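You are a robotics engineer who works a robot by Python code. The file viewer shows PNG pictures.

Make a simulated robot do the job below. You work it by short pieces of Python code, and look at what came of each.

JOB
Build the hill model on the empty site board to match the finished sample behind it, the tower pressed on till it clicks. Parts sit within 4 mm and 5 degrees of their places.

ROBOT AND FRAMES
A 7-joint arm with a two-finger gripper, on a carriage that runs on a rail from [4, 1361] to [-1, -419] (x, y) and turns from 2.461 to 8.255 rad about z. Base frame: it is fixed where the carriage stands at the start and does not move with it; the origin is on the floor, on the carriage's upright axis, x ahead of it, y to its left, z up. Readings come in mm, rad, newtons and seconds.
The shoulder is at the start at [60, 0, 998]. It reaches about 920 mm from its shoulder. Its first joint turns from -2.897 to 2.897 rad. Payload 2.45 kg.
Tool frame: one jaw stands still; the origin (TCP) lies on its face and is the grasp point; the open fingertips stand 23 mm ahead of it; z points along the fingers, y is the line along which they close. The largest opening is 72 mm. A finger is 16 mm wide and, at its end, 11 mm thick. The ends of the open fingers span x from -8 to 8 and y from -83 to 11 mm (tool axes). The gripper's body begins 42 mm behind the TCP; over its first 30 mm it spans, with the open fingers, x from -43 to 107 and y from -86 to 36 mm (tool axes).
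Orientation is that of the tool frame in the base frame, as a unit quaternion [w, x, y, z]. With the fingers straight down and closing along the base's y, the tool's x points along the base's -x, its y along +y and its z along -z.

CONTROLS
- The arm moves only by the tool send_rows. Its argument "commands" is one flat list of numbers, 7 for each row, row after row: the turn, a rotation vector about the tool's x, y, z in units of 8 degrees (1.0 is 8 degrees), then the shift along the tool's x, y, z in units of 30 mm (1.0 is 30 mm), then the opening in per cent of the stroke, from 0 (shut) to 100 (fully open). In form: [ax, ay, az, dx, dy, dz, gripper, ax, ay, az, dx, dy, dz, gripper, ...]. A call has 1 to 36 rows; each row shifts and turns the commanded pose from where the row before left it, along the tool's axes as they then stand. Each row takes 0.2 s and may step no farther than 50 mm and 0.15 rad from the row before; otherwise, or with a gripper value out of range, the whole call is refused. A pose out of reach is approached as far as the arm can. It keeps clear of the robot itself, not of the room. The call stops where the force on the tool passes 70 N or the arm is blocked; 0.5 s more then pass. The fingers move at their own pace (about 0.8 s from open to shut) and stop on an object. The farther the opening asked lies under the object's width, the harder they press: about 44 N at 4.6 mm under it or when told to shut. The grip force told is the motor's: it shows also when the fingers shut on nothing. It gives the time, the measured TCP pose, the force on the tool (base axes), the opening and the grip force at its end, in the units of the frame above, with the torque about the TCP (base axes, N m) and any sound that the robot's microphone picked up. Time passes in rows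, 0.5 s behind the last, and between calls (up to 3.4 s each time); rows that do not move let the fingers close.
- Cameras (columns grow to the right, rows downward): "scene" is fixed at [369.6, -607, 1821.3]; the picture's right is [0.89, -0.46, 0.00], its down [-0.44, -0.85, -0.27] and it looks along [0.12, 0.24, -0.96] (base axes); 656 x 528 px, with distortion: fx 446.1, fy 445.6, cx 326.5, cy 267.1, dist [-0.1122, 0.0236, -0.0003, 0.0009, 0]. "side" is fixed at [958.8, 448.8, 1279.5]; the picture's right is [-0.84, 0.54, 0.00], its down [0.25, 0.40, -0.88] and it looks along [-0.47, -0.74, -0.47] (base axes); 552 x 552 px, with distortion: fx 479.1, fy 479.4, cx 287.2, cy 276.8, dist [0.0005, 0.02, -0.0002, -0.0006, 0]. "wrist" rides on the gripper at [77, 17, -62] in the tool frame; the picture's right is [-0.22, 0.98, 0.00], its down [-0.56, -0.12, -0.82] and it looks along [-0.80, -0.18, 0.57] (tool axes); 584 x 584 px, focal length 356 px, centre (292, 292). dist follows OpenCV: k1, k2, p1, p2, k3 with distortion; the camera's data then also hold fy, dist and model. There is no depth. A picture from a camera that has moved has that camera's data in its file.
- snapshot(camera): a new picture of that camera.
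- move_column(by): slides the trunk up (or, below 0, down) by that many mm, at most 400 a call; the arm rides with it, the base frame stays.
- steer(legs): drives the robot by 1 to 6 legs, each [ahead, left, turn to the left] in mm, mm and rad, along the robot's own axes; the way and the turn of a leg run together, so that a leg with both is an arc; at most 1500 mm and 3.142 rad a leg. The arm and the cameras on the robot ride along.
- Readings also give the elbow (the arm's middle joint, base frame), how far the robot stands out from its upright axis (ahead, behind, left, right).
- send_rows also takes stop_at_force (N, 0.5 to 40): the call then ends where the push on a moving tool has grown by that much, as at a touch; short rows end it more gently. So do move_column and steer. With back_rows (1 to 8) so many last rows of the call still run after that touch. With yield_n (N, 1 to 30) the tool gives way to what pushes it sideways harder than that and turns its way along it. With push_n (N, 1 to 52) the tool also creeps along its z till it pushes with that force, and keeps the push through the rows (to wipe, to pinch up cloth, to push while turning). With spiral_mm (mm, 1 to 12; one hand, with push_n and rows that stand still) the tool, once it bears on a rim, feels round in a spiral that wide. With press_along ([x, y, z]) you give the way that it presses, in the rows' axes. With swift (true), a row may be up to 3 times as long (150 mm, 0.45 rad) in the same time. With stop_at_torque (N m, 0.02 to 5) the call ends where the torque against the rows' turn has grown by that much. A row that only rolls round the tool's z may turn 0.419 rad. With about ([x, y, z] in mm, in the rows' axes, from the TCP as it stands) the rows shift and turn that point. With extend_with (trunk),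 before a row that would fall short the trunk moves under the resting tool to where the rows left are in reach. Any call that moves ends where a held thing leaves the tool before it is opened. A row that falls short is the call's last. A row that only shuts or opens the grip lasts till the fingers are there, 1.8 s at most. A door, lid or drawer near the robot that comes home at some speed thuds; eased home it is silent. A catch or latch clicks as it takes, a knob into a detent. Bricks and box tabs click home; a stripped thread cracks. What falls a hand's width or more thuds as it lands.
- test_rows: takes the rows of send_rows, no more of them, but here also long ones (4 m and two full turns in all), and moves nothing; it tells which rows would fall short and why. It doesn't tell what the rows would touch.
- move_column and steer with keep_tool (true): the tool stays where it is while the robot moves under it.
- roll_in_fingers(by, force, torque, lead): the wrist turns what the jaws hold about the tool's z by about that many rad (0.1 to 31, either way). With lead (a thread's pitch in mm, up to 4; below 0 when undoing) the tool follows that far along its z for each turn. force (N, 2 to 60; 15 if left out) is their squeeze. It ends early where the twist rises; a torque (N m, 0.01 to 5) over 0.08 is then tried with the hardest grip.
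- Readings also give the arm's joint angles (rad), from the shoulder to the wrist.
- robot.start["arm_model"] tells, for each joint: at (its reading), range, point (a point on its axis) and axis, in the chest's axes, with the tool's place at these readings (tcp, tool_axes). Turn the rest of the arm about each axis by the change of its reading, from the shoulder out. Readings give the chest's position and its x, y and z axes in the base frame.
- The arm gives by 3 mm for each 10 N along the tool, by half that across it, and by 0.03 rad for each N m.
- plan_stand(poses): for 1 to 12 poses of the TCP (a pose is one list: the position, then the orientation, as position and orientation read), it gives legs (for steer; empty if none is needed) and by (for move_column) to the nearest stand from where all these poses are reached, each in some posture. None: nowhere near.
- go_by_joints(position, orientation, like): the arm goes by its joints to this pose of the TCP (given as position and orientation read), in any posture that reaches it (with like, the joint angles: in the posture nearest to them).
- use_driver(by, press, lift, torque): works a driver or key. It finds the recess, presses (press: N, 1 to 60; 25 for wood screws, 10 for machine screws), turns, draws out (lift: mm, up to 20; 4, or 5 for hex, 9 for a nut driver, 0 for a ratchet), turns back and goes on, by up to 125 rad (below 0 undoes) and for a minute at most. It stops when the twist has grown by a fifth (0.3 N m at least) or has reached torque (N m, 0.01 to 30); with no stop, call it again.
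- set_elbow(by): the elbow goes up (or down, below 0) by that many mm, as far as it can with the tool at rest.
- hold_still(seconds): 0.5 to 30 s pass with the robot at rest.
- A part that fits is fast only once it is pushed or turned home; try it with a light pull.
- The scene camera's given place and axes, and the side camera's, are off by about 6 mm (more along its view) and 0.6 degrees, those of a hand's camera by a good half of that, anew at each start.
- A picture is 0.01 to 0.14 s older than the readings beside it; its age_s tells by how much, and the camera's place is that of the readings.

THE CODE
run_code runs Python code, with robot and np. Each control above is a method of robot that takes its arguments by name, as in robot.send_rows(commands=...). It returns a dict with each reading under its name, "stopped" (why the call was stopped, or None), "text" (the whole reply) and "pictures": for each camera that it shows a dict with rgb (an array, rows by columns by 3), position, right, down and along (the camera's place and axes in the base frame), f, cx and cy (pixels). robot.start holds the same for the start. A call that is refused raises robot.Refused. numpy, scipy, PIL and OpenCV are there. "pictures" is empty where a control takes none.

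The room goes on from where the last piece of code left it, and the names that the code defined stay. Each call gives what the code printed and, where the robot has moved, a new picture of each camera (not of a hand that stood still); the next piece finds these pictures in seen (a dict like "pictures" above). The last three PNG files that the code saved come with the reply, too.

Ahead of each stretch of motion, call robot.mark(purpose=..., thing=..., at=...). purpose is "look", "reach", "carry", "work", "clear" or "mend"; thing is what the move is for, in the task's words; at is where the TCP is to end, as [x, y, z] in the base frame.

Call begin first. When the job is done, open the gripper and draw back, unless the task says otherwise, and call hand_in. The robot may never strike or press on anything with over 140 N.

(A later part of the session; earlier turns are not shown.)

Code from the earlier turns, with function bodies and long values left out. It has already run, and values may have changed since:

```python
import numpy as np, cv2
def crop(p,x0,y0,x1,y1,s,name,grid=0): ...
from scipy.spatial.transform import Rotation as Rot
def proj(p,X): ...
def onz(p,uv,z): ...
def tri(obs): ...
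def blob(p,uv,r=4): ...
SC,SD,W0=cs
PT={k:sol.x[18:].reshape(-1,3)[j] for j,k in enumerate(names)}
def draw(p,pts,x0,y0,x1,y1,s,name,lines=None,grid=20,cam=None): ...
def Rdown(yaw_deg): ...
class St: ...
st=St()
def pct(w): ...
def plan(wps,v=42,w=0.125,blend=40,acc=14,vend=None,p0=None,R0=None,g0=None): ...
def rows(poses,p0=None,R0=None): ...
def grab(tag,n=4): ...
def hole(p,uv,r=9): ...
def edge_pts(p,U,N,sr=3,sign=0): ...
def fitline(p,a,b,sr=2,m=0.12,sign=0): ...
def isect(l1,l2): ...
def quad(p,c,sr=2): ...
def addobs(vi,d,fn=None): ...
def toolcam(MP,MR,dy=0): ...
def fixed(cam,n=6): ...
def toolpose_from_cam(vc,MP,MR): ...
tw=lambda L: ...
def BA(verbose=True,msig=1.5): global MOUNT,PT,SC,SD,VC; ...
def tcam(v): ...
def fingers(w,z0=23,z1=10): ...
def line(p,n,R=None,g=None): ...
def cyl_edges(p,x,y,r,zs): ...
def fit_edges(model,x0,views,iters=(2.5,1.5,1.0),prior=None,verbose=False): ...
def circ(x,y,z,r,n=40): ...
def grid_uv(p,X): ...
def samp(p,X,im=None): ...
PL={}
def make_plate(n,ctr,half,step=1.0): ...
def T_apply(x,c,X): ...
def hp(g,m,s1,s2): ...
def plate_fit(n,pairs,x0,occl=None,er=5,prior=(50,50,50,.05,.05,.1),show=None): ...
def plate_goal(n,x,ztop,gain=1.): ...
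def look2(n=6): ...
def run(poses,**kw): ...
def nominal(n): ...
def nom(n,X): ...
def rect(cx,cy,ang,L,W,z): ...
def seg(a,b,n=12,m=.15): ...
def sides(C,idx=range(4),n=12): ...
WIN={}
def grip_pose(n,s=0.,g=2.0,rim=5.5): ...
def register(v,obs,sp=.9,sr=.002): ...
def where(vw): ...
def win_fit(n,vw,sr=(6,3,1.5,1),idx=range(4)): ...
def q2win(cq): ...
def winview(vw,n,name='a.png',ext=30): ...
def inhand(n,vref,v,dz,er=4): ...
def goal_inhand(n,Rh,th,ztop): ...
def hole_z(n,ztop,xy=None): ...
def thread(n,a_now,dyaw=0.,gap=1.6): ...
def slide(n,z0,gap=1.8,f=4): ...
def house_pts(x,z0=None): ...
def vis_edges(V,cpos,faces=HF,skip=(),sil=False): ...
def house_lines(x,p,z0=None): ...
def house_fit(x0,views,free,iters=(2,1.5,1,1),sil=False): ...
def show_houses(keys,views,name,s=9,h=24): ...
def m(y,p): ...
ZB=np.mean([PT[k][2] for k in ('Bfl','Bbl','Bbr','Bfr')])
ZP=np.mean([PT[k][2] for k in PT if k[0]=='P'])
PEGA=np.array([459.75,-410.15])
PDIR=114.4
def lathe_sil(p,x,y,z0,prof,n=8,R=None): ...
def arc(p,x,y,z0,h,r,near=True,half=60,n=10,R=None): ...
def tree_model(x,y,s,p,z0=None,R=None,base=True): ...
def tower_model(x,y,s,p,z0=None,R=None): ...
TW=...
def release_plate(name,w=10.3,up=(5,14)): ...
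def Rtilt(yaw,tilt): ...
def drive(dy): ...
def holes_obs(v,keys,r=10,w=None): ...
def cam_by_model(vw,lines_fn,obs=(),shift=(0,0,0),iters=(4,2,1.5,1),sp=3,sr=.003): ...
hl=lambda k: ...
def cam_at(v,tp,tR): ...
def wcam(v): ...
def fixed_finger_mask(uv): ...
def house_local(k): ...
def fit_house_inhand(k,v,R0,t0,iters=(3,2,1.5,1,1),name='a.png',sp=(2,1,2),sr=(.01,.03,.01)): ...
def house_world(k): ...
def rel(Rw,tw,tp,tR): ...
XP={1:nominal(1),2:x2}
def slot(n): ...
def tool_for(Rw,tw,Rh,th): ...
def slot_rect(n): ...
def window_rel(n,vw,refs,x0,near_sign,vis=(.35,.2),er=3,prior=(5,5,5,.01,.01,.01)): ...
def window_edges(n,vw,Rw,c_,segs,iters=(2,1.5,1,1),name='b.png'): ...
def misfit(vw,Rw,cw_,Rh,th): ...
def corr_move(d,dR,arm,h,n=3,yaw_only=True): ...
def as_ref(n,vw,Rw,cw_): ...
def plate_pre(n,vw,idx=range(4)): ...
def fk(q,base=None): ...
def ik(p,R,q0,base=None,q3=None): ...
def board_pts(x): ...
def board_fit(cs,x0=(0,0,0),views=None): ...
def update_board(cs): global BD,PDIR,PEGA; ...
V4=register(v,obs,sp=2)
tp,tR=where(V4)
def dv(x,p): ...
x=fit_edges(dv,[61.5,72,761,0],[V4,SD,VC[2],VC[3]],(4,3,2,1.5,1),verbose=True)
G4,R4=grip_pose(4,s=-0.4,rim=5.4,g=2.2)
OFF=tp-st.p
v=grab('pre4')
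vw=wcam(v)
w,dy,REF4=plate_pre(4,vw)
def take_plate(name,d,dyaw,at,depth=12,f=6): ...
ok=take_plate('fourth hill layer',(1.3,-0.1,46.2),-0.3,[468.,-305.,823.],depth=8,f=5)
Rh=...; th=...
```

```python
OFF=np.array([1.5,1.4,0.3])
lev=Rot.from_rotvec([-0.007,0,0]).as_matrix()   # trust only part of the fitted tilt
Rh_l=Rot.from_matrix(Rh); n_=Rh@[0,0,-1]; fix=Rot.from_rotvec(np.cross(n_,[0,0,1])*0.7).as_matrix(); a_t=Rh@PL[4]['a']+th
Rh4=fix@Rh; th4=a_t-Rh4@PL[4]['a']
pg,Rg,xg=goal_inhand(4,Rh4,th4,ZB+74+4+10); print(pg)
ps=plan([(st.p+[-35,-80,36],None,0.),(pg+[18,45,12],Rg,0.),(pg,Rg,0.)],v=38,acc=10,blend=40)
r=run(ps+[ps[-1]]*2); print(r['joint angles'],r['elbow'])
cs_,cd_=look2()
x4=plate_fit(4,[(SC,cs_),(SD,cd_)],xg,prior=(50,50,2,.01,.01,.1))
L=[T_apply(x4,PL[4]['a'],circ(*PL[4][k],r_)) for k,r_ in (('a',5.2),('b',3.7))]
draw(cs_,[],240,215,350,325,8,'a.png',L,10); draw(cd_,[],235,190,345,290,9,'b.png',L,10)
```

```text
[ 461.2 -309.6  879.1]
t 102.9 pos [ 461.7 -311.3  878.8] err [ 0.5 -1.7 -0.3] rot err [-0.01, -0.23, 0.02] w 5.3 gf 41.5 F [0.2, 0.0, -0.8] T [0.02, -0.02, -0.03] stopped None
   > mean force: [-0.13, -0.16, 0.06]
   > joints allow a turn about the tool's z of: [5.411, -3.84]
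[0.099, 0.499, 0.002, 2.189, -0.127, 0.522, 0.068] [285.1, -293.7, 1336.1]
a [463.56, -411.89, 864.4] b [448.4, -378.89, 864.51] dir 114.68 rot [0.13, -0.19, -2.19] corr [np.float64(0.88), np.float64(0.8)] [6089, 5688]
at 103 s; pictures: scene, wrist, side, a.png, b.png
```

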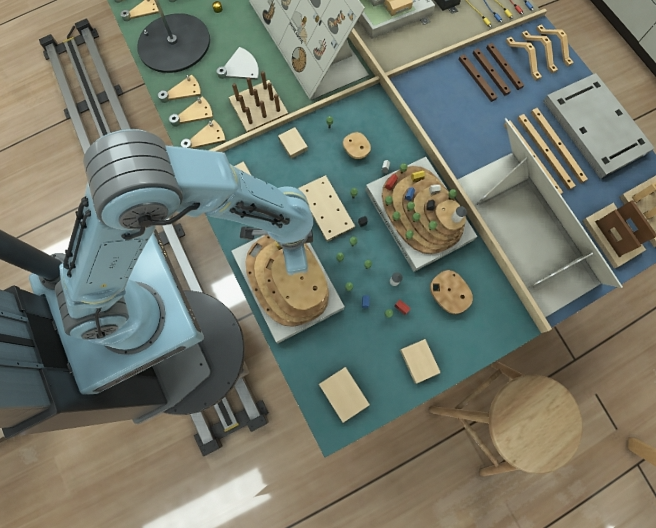

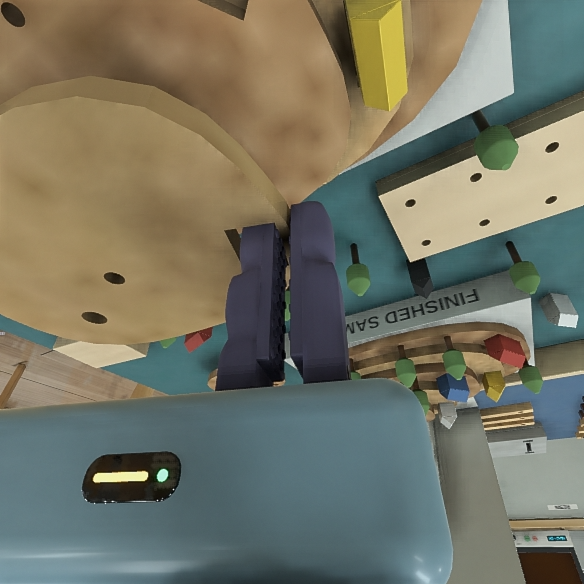

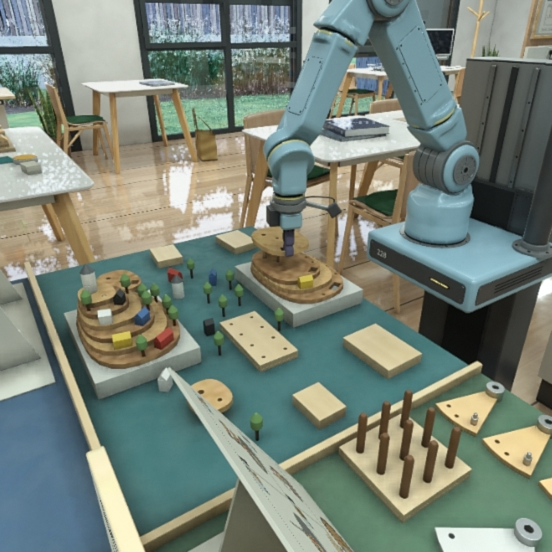

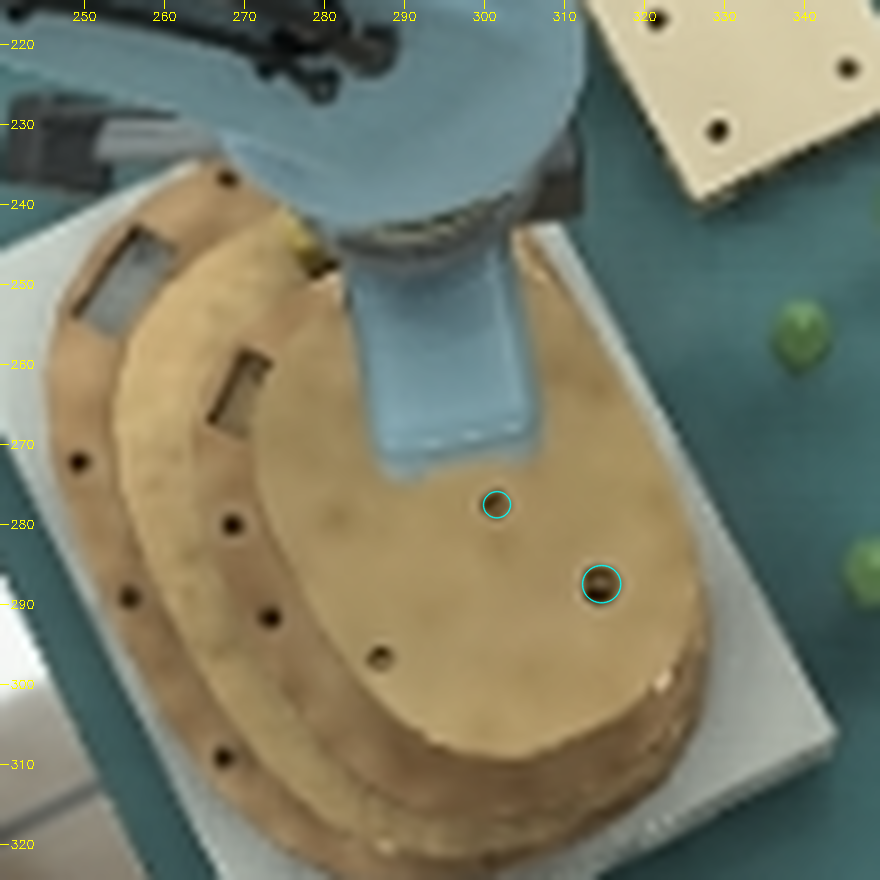

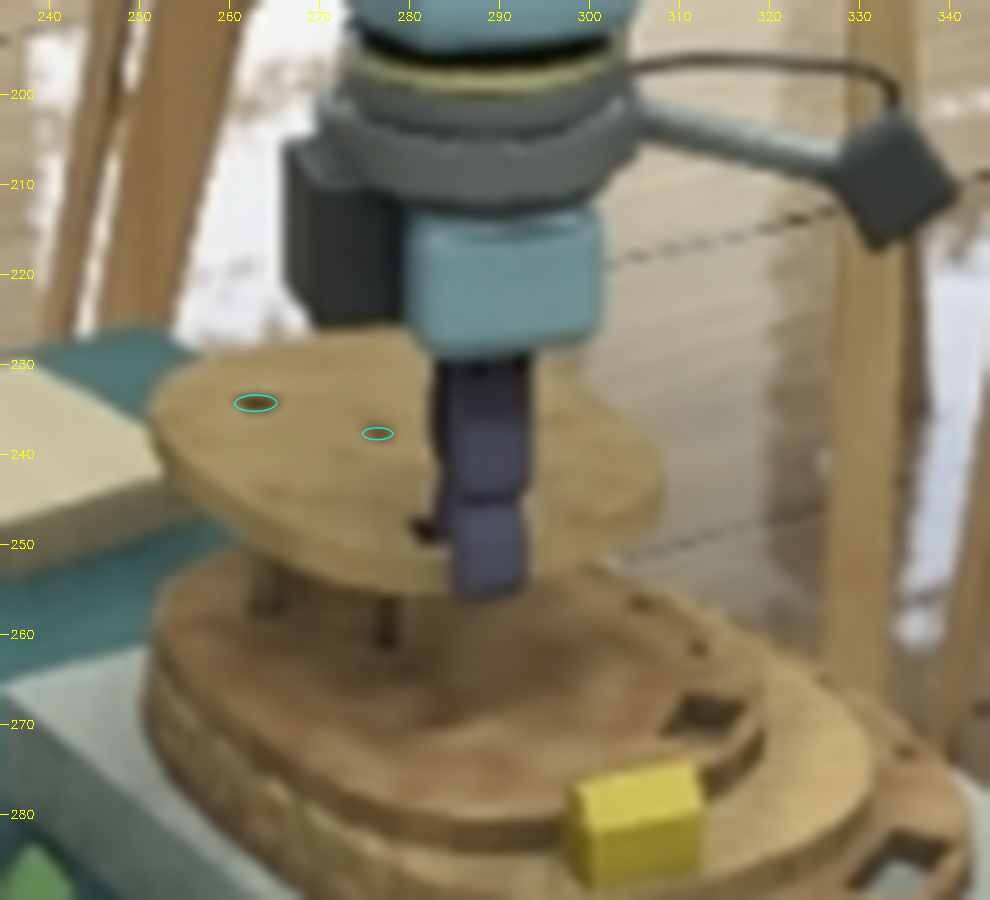

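```python
def refine_over(n,x,prior=(50,50,2,.01,.01,.1)):
    a=PL[n]['a']+x[:3]; tgt=np.r_[PEGA,ZB+84+1.8]; p=st.p+tgt-a
    run(line(p,2)+[(p,st.R,0.)])
    cs,cd=look2(); return plate_fit(n,[(SC,cs),(SD,cd)],x+np.r_[tgt-a,0,0,0],prior=prior)
def pdir(n,x):
    d=T_apply(x,PL[n]['a'],PL[n]['b'])-PL[n]['a']-x[:3]; return np.degrees(np.arctan2(d[1],d[0]))
x4=refine_over(4,x4); a=PL[4]['a']+x4[:3]
if np.linalg.norm(a[:2]-PEGA)<1.3:
    z0,ok=thread(4,a,PDIR-pdir(4,x4))
    if ok: r=slide(4,z0,gap=0.8)
cs_,cd_=look2()
xg=nominal(4); xg[2]+=st.p[2]-z0-(ZB+40)
x4=plate_fit(4,[(SC,cs_),(SD,cd_)],xg,prior=(50,50,2,.005,.005,.1))
crop(cd_,225,215,375,330,8,'b.png',10)
```

```text
t 103.6 pos [ 460.1 -309.7  875.6] err [ 1.2  0.2 -1.5] rot err [-0.01, -0.23, 0.02] w 5.3 gf 42.2 F [0.2, -0.5, -0.3] T [0.05, 0.01, 0.0] stopped None
   > joints allow a turn about the tool's z of: [5.411, -3.84]
a [461.6, -412.56, 861.88] b [446.44, -379.56, 861.98] dir 114.66 rot [0.01, -0.01, -2.21] corr [np.float64(0.89), np.float64(0.83)] [6077, 5682]
t 104.9 pos [ 459.6 -309.9  869.3] err [ 0.6 -0.3 -0.4] rot err [-0.01, -0.23, 0.29] w 5.3 gf 42.4 F [0.4, -0.7, -0.1] T [0.01, -0.02, 0.01] stopped None
   > joints allow a turn about the tool's z of: [5.411, -4.014]
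hole a top expected 854.5 seen 855.4 (0.17 px)
t 107.1 pos [ 460.2 -310.3  831.4] err [ 1.2 -0.7 -1.1] rot err [0.01, -0.12, -0.05] w 5.3 gf 42.2 F [-0.1, 0.3, -0.1] T [0.01, 0.01, 0.01] stopped None
   > joints allow a turn about the tool's z of: [5.236, -4.014]
a [460.94, -411.68, 815.63] b [446.08, -378.55, 816.27] dir 114.16 rot [0.99, -0.08, -2.71] corr [np.float64(0.68), np.float64(0.3)] [6032, 5344]
at 107 s; pictures: scene, wrist, side, b.png
```

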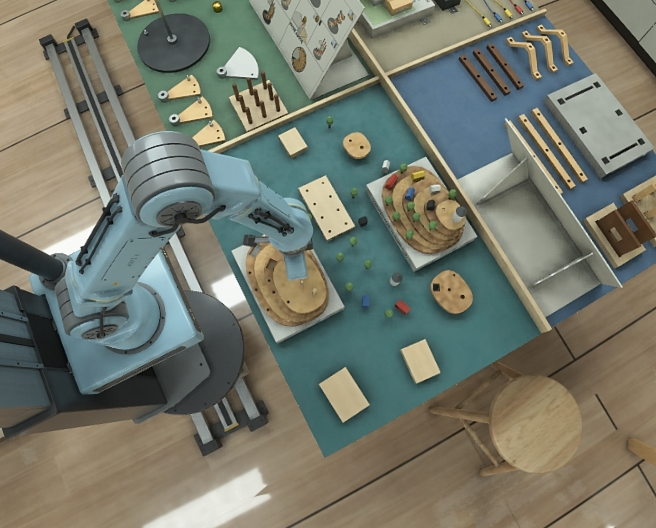

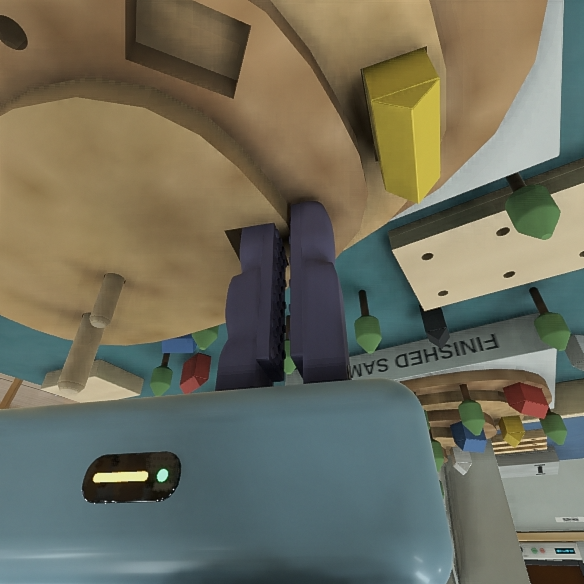

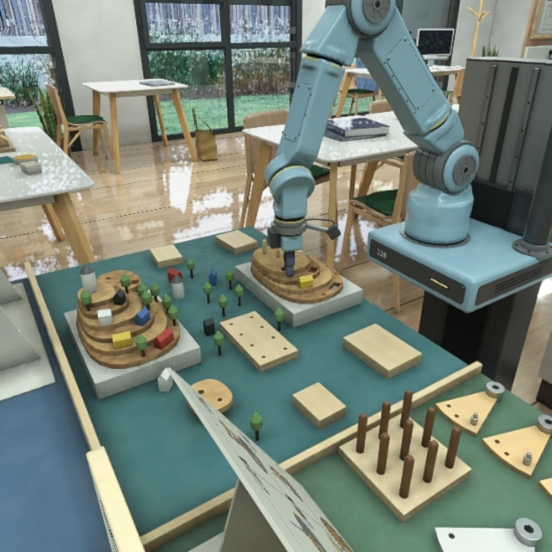

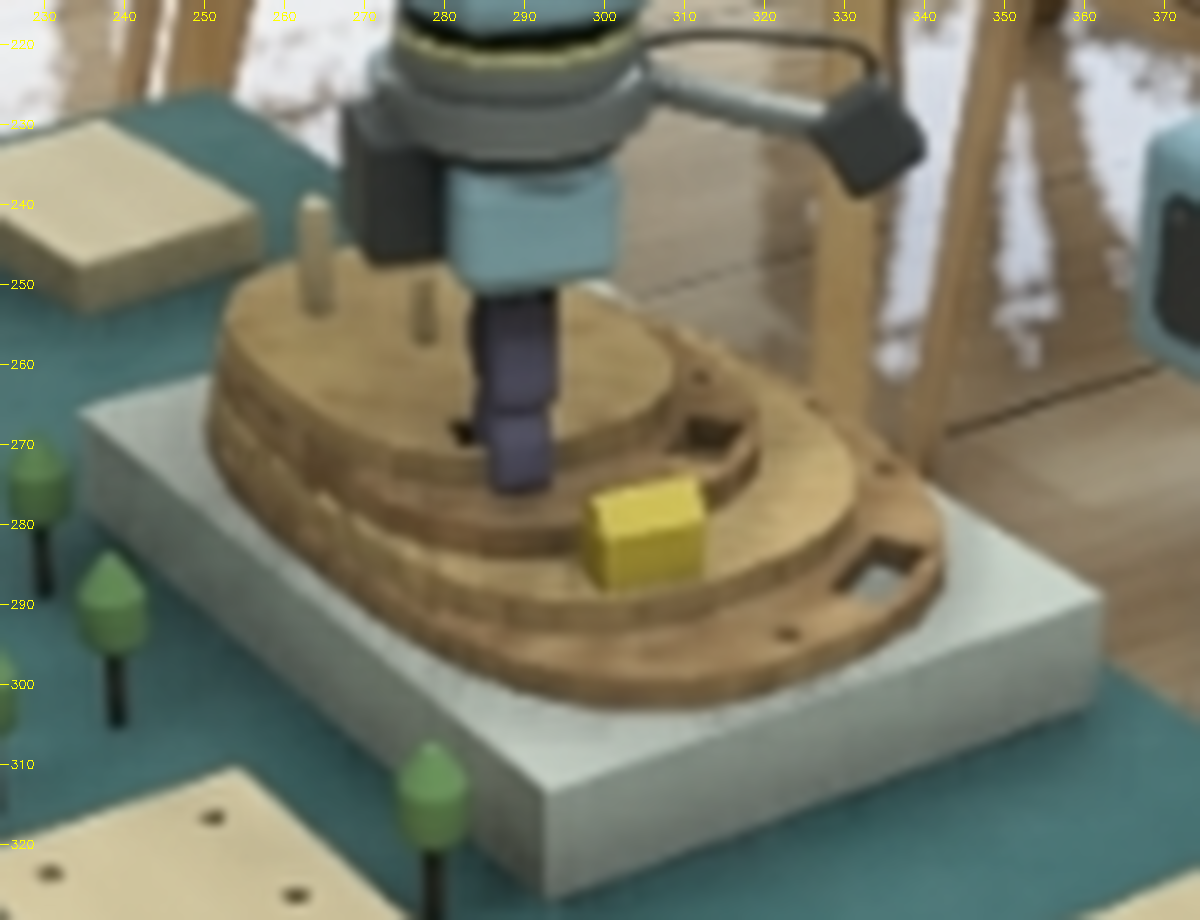

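```python
def release_plate(name,w=9.6,up=(5,14)):
    robot.mark(purpose='clear',thing=name,at=[float(st.p[0]),float(st.p[1]),float(st.p[2]+40)])
    p=st.p+st.R[:,1]*1.8
    return [(st.p+st.R[:,1]*.9,st.R,pct(w)),(p,st.R,pct(w)),(p,st.R,pct(w)),(p,st.R,pct(w))]+[(p+[0,0,z],st.R,pct(w)) for z in up]
r=run(release_plate('fourth hill layer'))
OFF=np.array([2.6,1.3,0.0])
G5,R5=grip_pose(5,s=0.,rim=5.,g=2.2); print(G5)
robot.mark(purpose='reach',thing='fifth hill layer',at=[float(G5[0]),float(G5[1]),785.])
ps=plan([(st.p+[6,0,48],None,None),((640,-470,888),Rdown(45),None),(G5+[-3,2,80]-OFF,R5,None),(G5+[0,0,50]-OFF,R5,None)],blend=45)
print(robot.test_rows(commands=rows(ps))['text'])
r=run(ps); print(r['joint angles'],r['elbow'],r['chest position'])
v=grab('pre5',6); vw=wcam(v)
cs_,cd_=look2(); update_board(cs_); XP[4]=plate_fit(4,[(SC,cs_),(SD,cd_)],nominal(4),prior=(50,50,.3,.001,.001,.1))
draw(vw,[PT['P5a'],PT['P5b']],60,60,350,330,4,'a.png',[np.vstack([rect(*WIN[5],ZP)]*2)],10)
```

```text
t 108.8 pos [ 459.8 -307.9  845.6] err [ 0.2 -0.  -1. ] rot err [-0.01, -0.23, -0.05] w 9.7 gf 0.1 F [0.5, -0.5, 0.1] T [-0.04, -0.01, 0.01] stopped None
   > joints allow a turn about the tool's z of: [5.236, -4.014]
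[ 717.7 -519.3  770.9]
every row is in reach
t 112.5 pos [ 715.9 -518.5  819.3] err [ 0.8  2.1 -1.6] rot err [0.16, -0.04, 0.06] w 9.7 gf 0.0 F [0.1, 0.4, 0.8] T [0.02, -0.01, -0.02] stopped None
   > joints allow a turn about the tool's z of: [5.236, -1.396]
[0.459, 1.222, 0.284, 0.805, -0.674, 1.353, -1.7] [418.5, -433.5, 1103.2] [-0.4, -271.5, 996.9]
median res 0.11
board moved [1.36, -2.12] -0.05 peg [461.11, -412.27]
a [461.38, -412.81, 816.59] b [445.9, -379.96, 816.67] dir 115.22 rot [-0.01, 0.0, -1.65] corr [np.float64(0.68)] [7973]
at 113 s; pictures: scene, wrist, side, a.png
```

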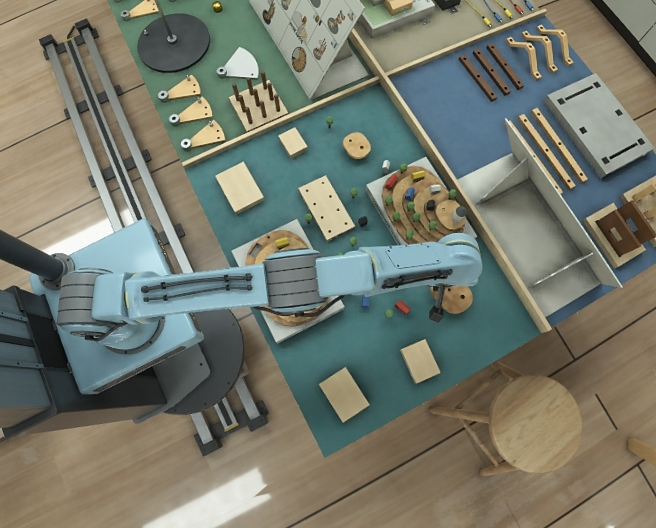

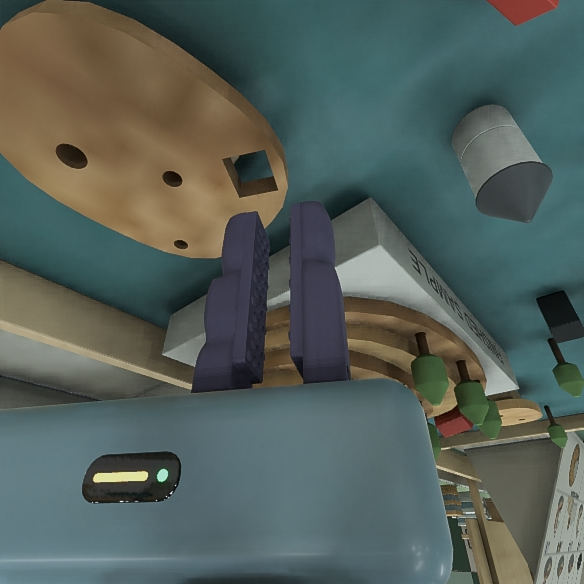

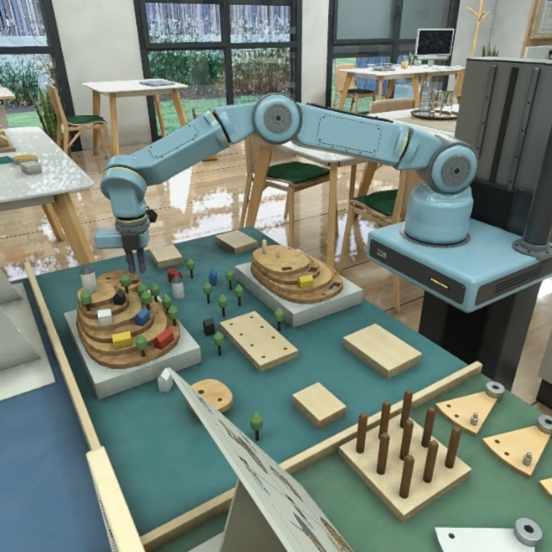

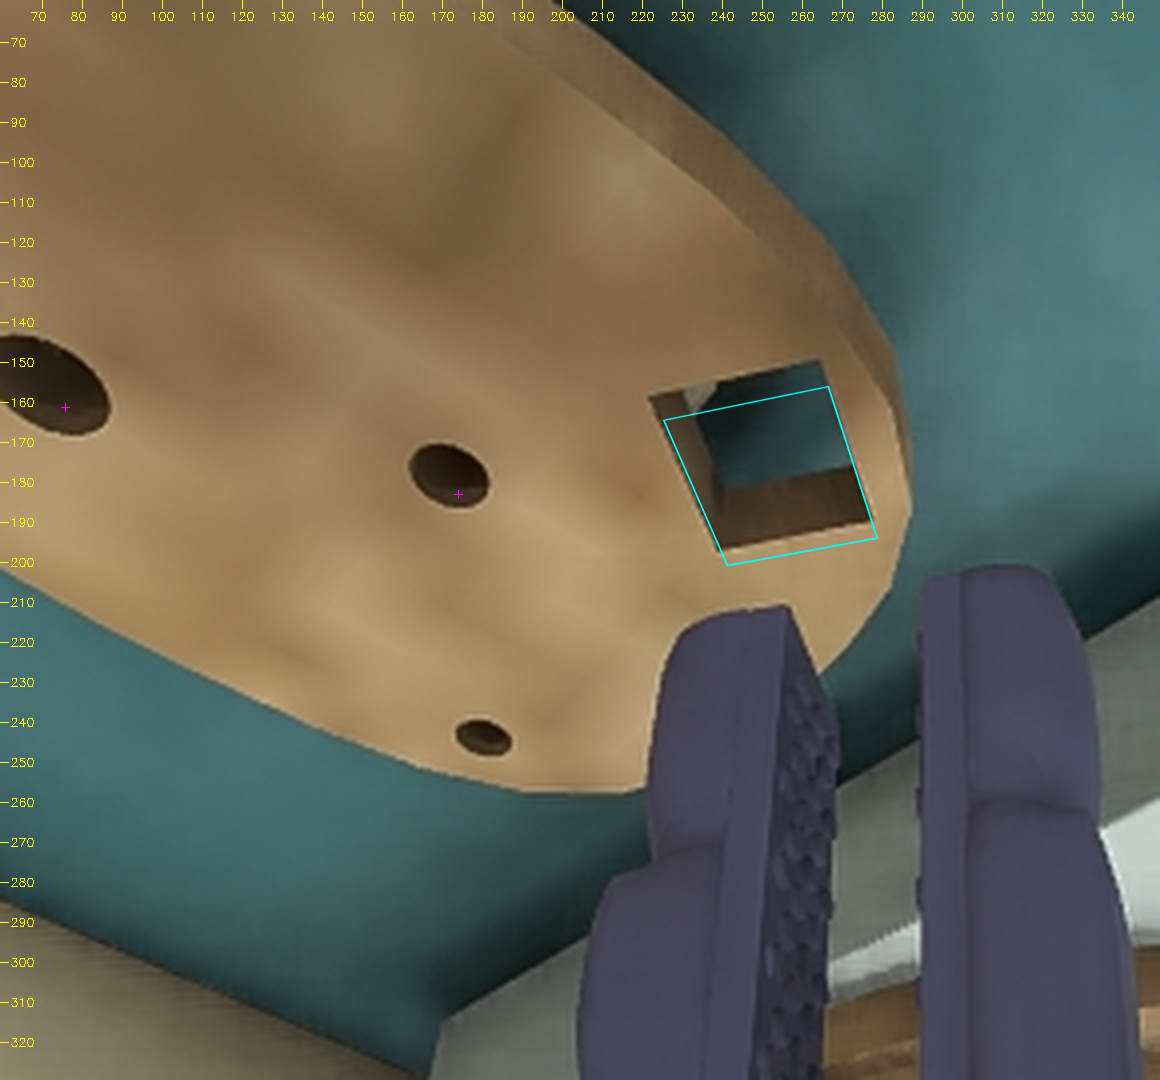

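```python
obs=[(PT['P5a'],hole(v,(71.5,155.5),22)),(PT['P5b'],hole(v,(172,178),15))]
la=fitline(v,(382,247),(508,384),2.5); lb=fitline(v,(376,247),(338,267),2.5); obs.append((PT['Sfr'],isect(la,lb))); print(obs)
V5=register(v,obs,sp=2); tp,tR=where(V5)
cq=onz(V5,quad(v,[(221.5,158.7),(264.7,149.3),(277.5,189.5),(238.8,197.3)],2),ZP); WIN[5]=q2win(cq); WIN[5]=win_fit(5,V5,(1.5,1))
PT['P5t1']=onz(V5,hole(v,(180.3,243.8),11),ZP); print(PT['P5t1'],onz(SC,blob(SC,(453.7,274.7),2),ZP))
winview(V5,5,'b.png',25)
w,dy,REF5=plate_pre(5,V5)
TW2=fit_edges(lambda x,p:tower_model(x[0],x[1],x[2:],p),TW,[V5,VC[6]],(3,2,1.5,1,1),verbose=True); print(TW2.round(2).tolist())
draw(V5,[],430,85,570,235,6,'c.png',tower_model(*TW2[:2],TW2[2:],V5),10)
```

```text
[(array([ 776.2, -576.6,  770.9]), array([ 71.1, 155.7])), (array([ 756.8, -546.4,  770.9]), array([171.8, 178.4])), (array([ 710.5, -463.9,  776.5]), array([379.1, 243.9]))]
reg [0.6 1.9 0.5] [-0.0, -0.02, 0.1] res [0.2, 0.1, -1.0, 0.0, 0.2, -0.1]
TCP seen [ 718.6 -516.2  820.8] minus cmd [ 3.4  4.3 -0.1] rot [0.08, -0.04, 0.13]
median res 0.06
[ 731.4 -526.6] 62.59 [18.98, 17.02]
[ 786.3 -521.2  770.9] [ 786.5 -520.8  770.9]
median res 0.06
window seen [ 731.4 -526.6  770.9] in tool [  3.3 -16.2  49.9] dyaw 0.52
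median res 0.15
[655.69, -462.18, 12.03, 39.59, 12.87, 56.27]
at 113 s; pictures: b.png, a.png, c.png
```

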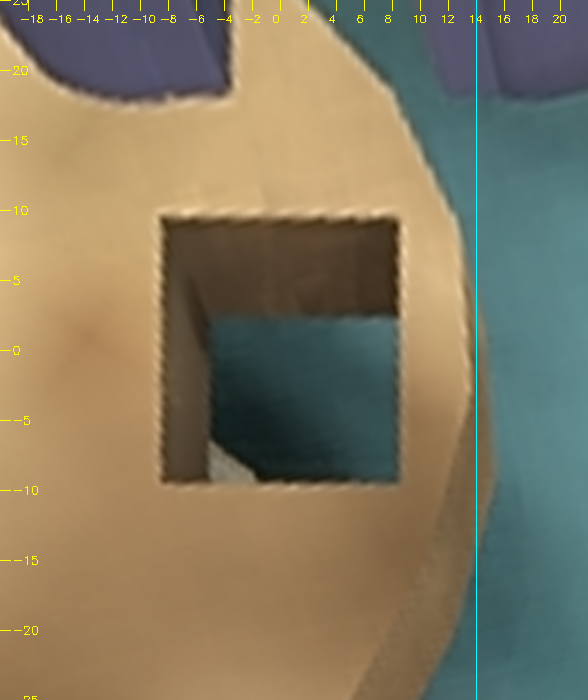

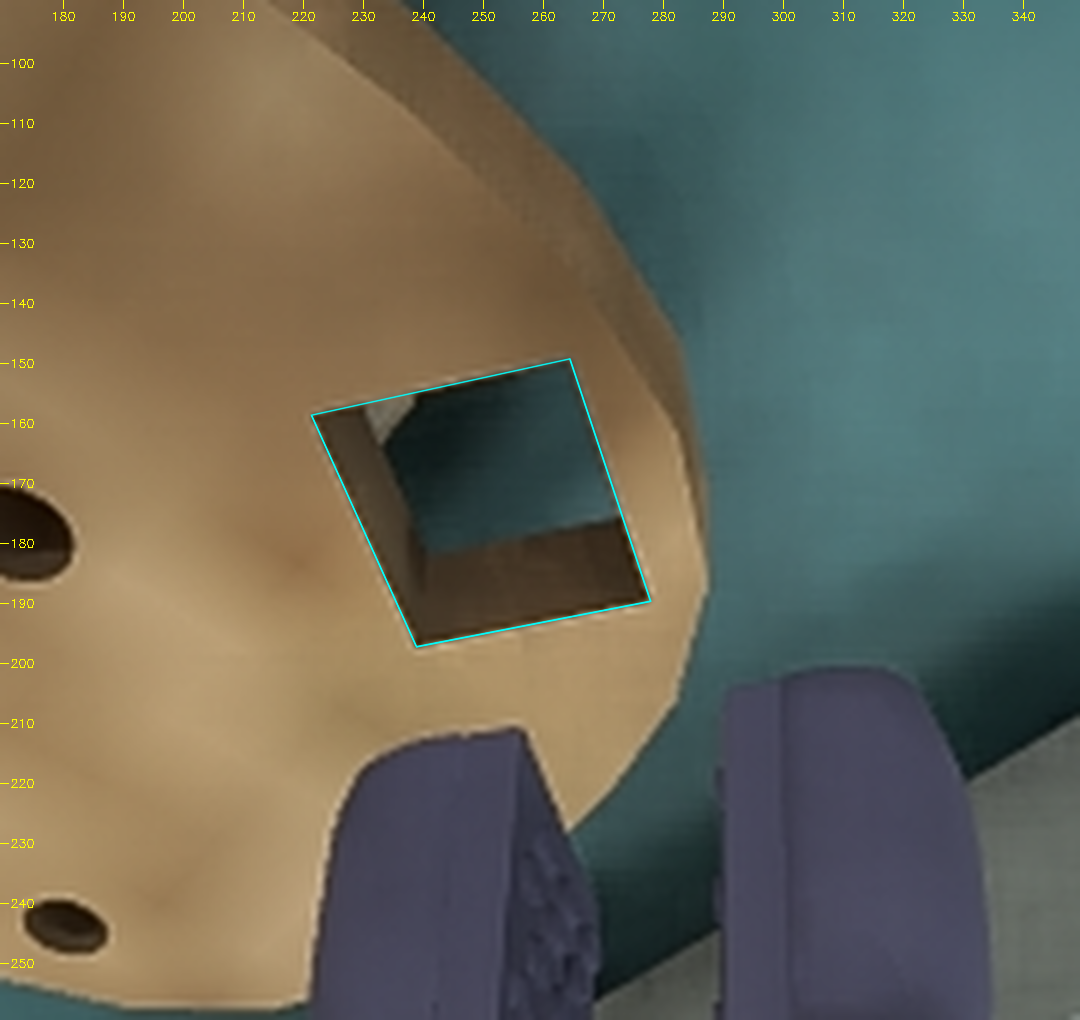

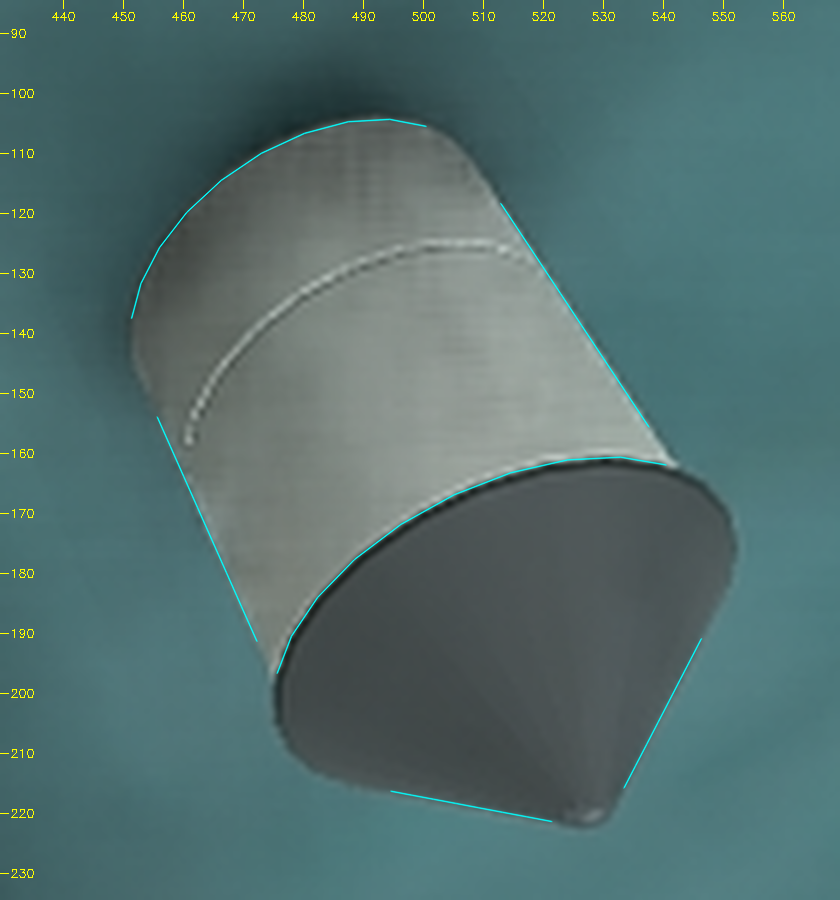

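```python
R=Rot.from_euler('z',0.5,degrees=True).as_matrix()@st.R
p=st.p+st.R[:,0]*2.8+st.R[:,1]*-0.3-[0,0,49.9-27]
r=run([(st.p+(p-st.p)*f,R,st.g) for f in (.25,.6,.9,1.)])
v=grab('pre5b',6); vw=wcam(v)
obs=[(PT[k],hole(v,proj(vw,PT[k])[0]+[-3,-4],r_)) for k,r_ in (('P5a',28),('P5b',19),('P5t1',14))]; print(obs)
vw2=register(v,[o for o in obs if o[1] is not None],sp=2); tp,tR=where(vw2)
print('window in tool',tR.T@(np.r_[WIN[5][:2],ZP]-tp))
draw(vw2,[PT['P5a'],PT['P5b']],190,160,350,300,7,'a.png',[np.vstack([rect(*WIN[5],ZP)]*2)],10)
```

```text
t 113.7 pos [ 715.6 -522.   797.5] err [ 1.5  1.2 -0.5] rot err [0.1, 0.06, 0.07] w 9.7 gf 0.1 F [-0.4, -1.0, -0.7] T [0.05, 0.01, -0.01] stopped None
   > joints allow a turn about the tool's z of: [5.236, -1.396]
[(array([ 776.2, -576.6,  770.9]), array([ 57.3, 200.7])), (array([ 756.8, -546.4,  770.9]), array([166.9, 223.1])), (array([ 786.3, -521.2,  770.9]), array([176.4, 284.2]))]
reg [0.9 1.5 0.3] [0.03, -0.01, 0.06] res [0.1, -0.0, -0.7, -0.1, 0.3, 0.2]
TCP seen [ 718.2 -519.7  798.3] minus cmd [4.2 3.5 0.3] rot [0.08, 0.02, 0.09]
window in tool [  0.1 -14.9  27.3]
at 114 s; pictures: scene, wrist, side, a.png
```

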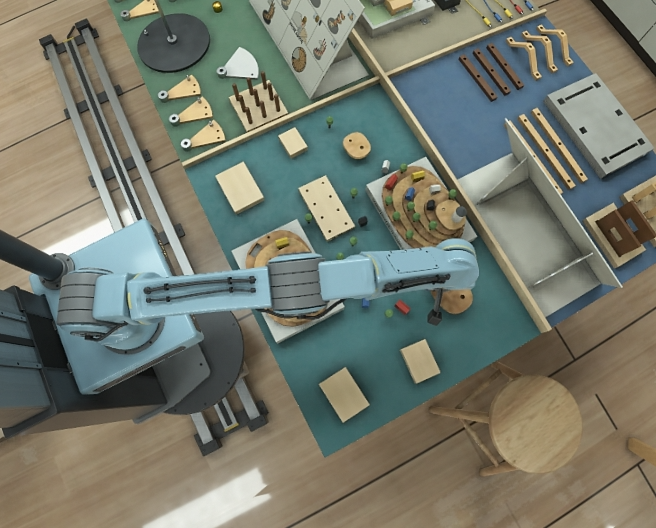

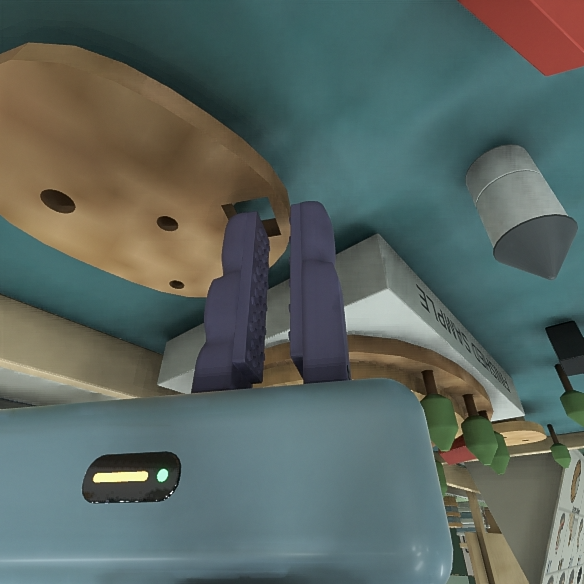

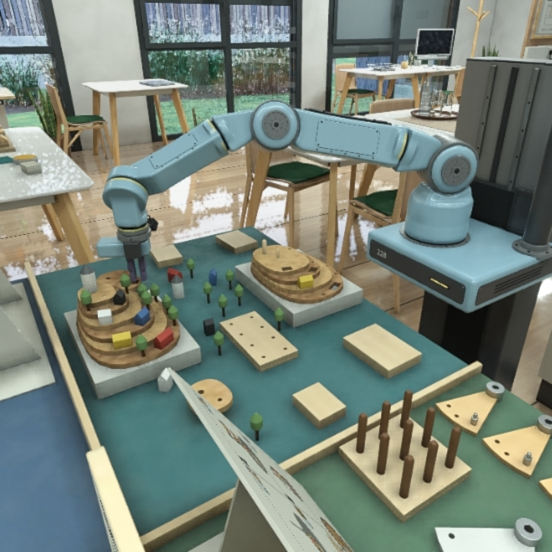

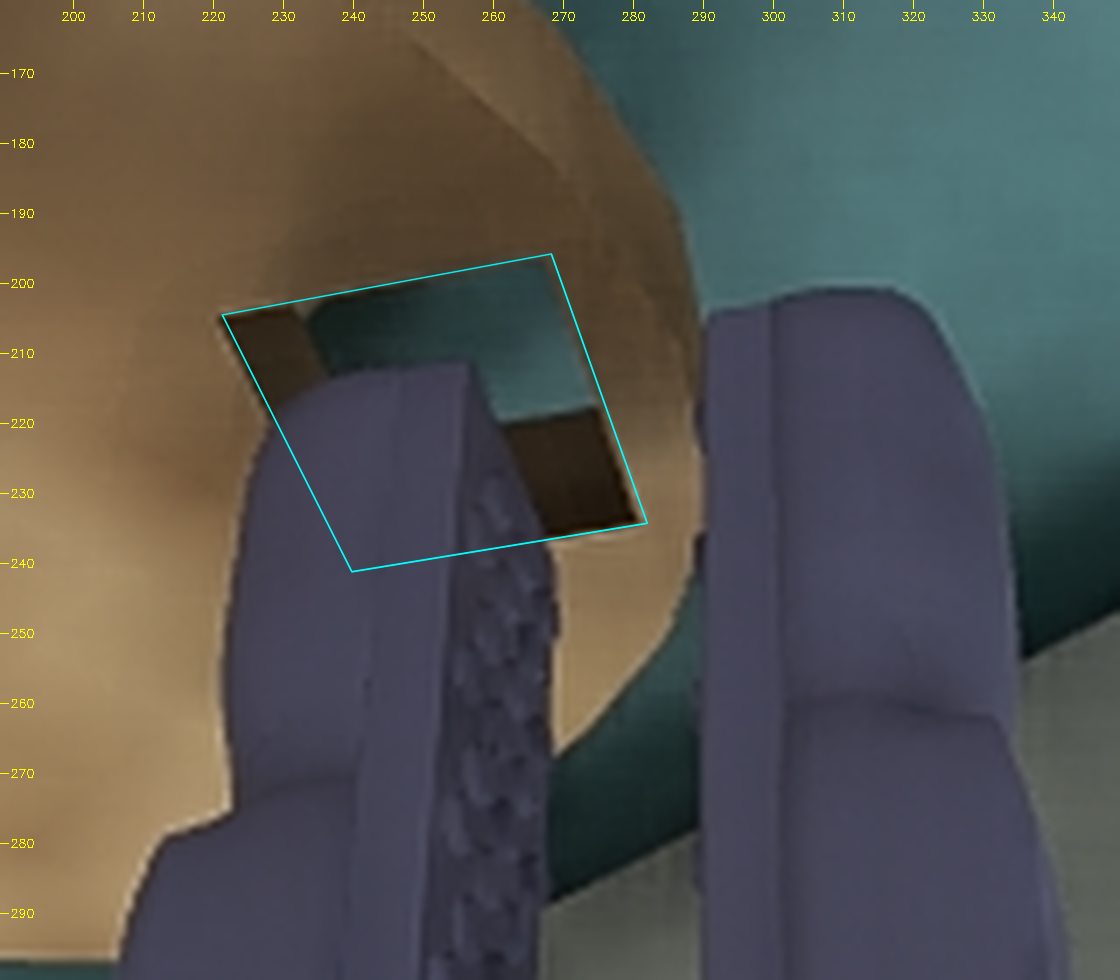

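```python
ok=take_plate('fifth hill layer',(0.0,0.5,27.3),0.,[411.,-355.,832.],depth=9,f=3)
if ok:
    r=run([(st.p+[-x_,0,z],st.R,0.) for x_,z in ((0,3),(0,10),(2,22),(5,40),(10,58),(15,72),(19,80))])
    vh=grab('hold5'); Rh,th,xh,cur=inhand(5,REF5,vh,[-.5,4,36,0,0,0])
    draw(cur,[],0,50,330,400,3,'a.png',[T_apply(xh,PL[5]['a'],np.vstack([rect(*WIN[5],ZP)]*2))]+[T_apply(xh,PL[5]['a'],circ(*PT[k],r_)) for k,r_ in (('P5a',5.2),('P5b',3.7),('P5t1',3.4))])
```

```text
t 115.1 pos [ 715.5 -523.8  783. ] err [ 1.9 -0.9 -1.7] rot err [0.06, -0.1, -0.02] w 9.7 gf 0.1 F [-1.0, -0.8, 0.9] T [0.03, 0.02, -0.01] stopped None
   > joints allow a turn about the tool's z of: [5.236, -1.396]
t 116.2 pos [ 716.5 -523.5  784. ] err [ 1.5  0.2 -0.7] rot err [0.06, -0.1, -0.02] w 5.3 gf 41.7 F [-0.4, 0.0, 0.8] T [-0.02, 0.01, 0.01] stopped None
   > mean force: [0.08, -0.34, 0.23]
   > joints allow a turn about the tool's z of: [5.236, -1.396]
t 118.2 pos [ 697.7 -522.8  862.7] err [ 1.7  0.9 -2. ] rot err [0.16, -0.04, -0.02] w 5.3 gf 42.7 F [0.3, -0.6, 0.0] T [0.01, 0.03, 0.04] stopped None
   > joints allow a turn about the tool's z of: [5.76, -1.396]
a [775.82, -571.17, 806.99] b [756.25, -541.02, 806.62] dir 122.98 rot [-0.17, -0.86, 0.22] corr [np.float64(0.9)] [4258]
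in tool: a [ 21.8 -76.3  13.8] b [  4.3 -44.9  14.1] normal [-0.17, -0.85]
  window [ -1.1 -13.2  14.6]
at 118 s; pictures: scene, wrist, side, a.png
```

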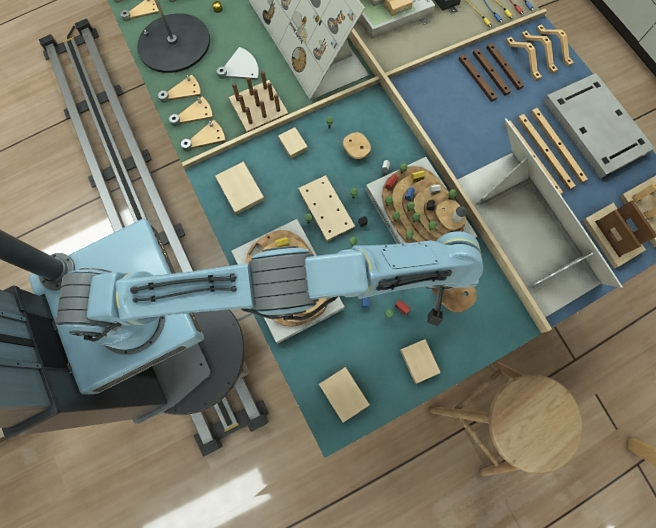

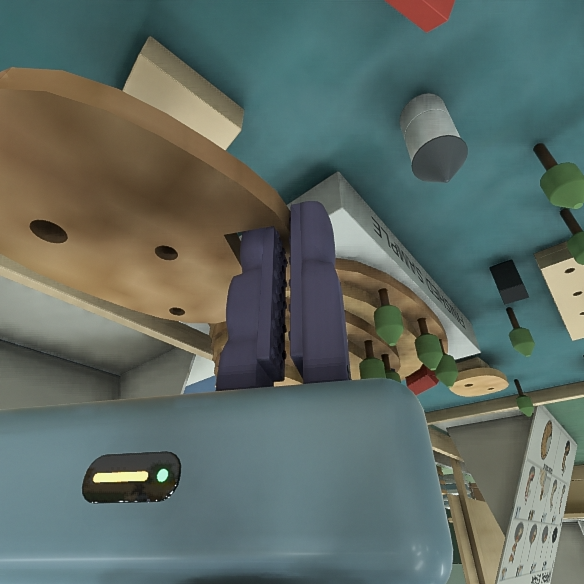

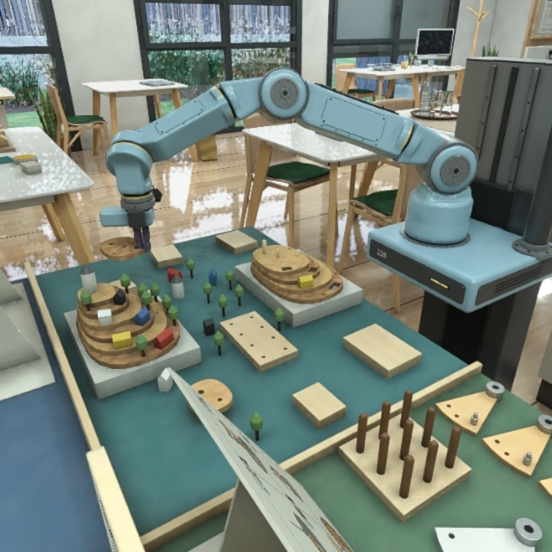

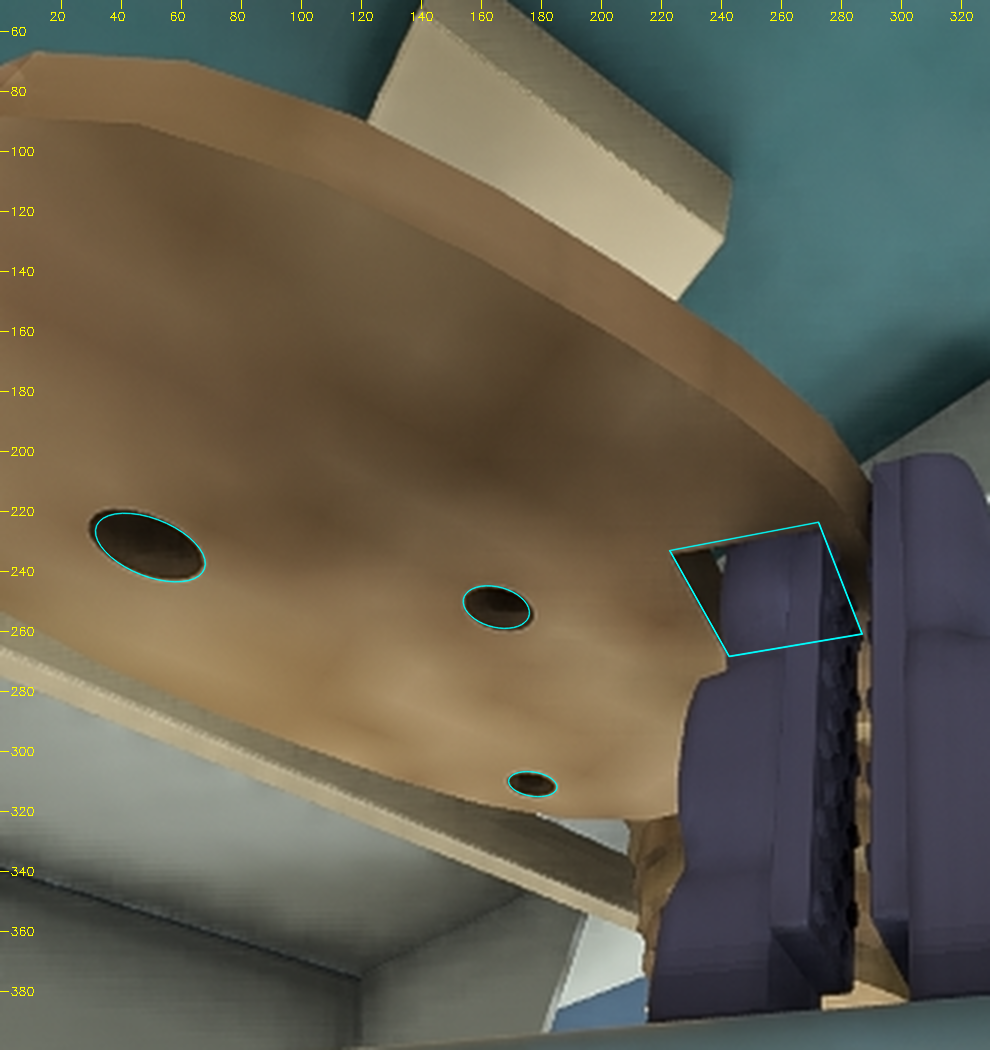

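```python
OFF=np.array([3.0,1.3,0.])
def temper(n,Rh,th,k=.7):
    n_=Rh@[0,0,-1]; fix=Rot.from_rotvec(np.cross(n_,[0,0,1])*k).as_matrix(); a_t=Rh@PL[n]['a']+th; R=fix@Rh; return R,a_t-R@PL[n]['a']
Rh5,th5=temper(5,Rh,th)
pg,Rg,xg=goal_inhand(5,Rh5,th5,ZB+74+4+10); print(pg)
ps=plan([(st.p+[-70,35,28],None,0.),(pg+[42,-22,12],Rg,0.),(pg,Rg,0.)],v=38,acc=10,blend=40)
r=run(ps+[ps[-1]]*2); print(r['joint angles'],r['elbow'])
cs_,cd_=look2()
x5=plate_fit(5,[(SC,cs_),(SD,cd_)],xg,prior=(50,50,2,.005,.005,.1))
L=[T_apply(x5,PL[5]['a'],circ(*PL[5][k],r_)) for k,r_ in (('a',5.2),('b',3.7))]
draw(cs_,[],250,225,350,325,8,'a.png',L,10); draw(cd_,[],235,190,345,290,9,'b.png',L,10)
```

```text
[ 409.8 -350.6  878.6]
t 121.3 pos [ 412.8 -350.9  877.8] err [ 3.  -0.3 -0.8] rot err [0.14, -0.23, 0.05] w 5.3 gf 42.3 F [-0.1, -1.1, -0.2] T [0.02, 0.02, -0.02] stopped None
   > mean force: [0.07, -0.13, -0.04]
   > joints allow a turn about the tool's z of: [6.283, -2.618]
[0.476, 0.459, 0.302, 2.325, -0.454, 0.459, -0.941] [251.8, -357.7, 1344.3]
a [461.29, -412.78, 865.28] b [446.33, -380.08, 865.41] dir 114.59 rot [1.41, -2.18, -8.18] corr [np.float64(0.87), np.float64(0.48)] [2737, 2657]
at 121 s; pictures: scene, wrist, side, a.png, b.png
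```

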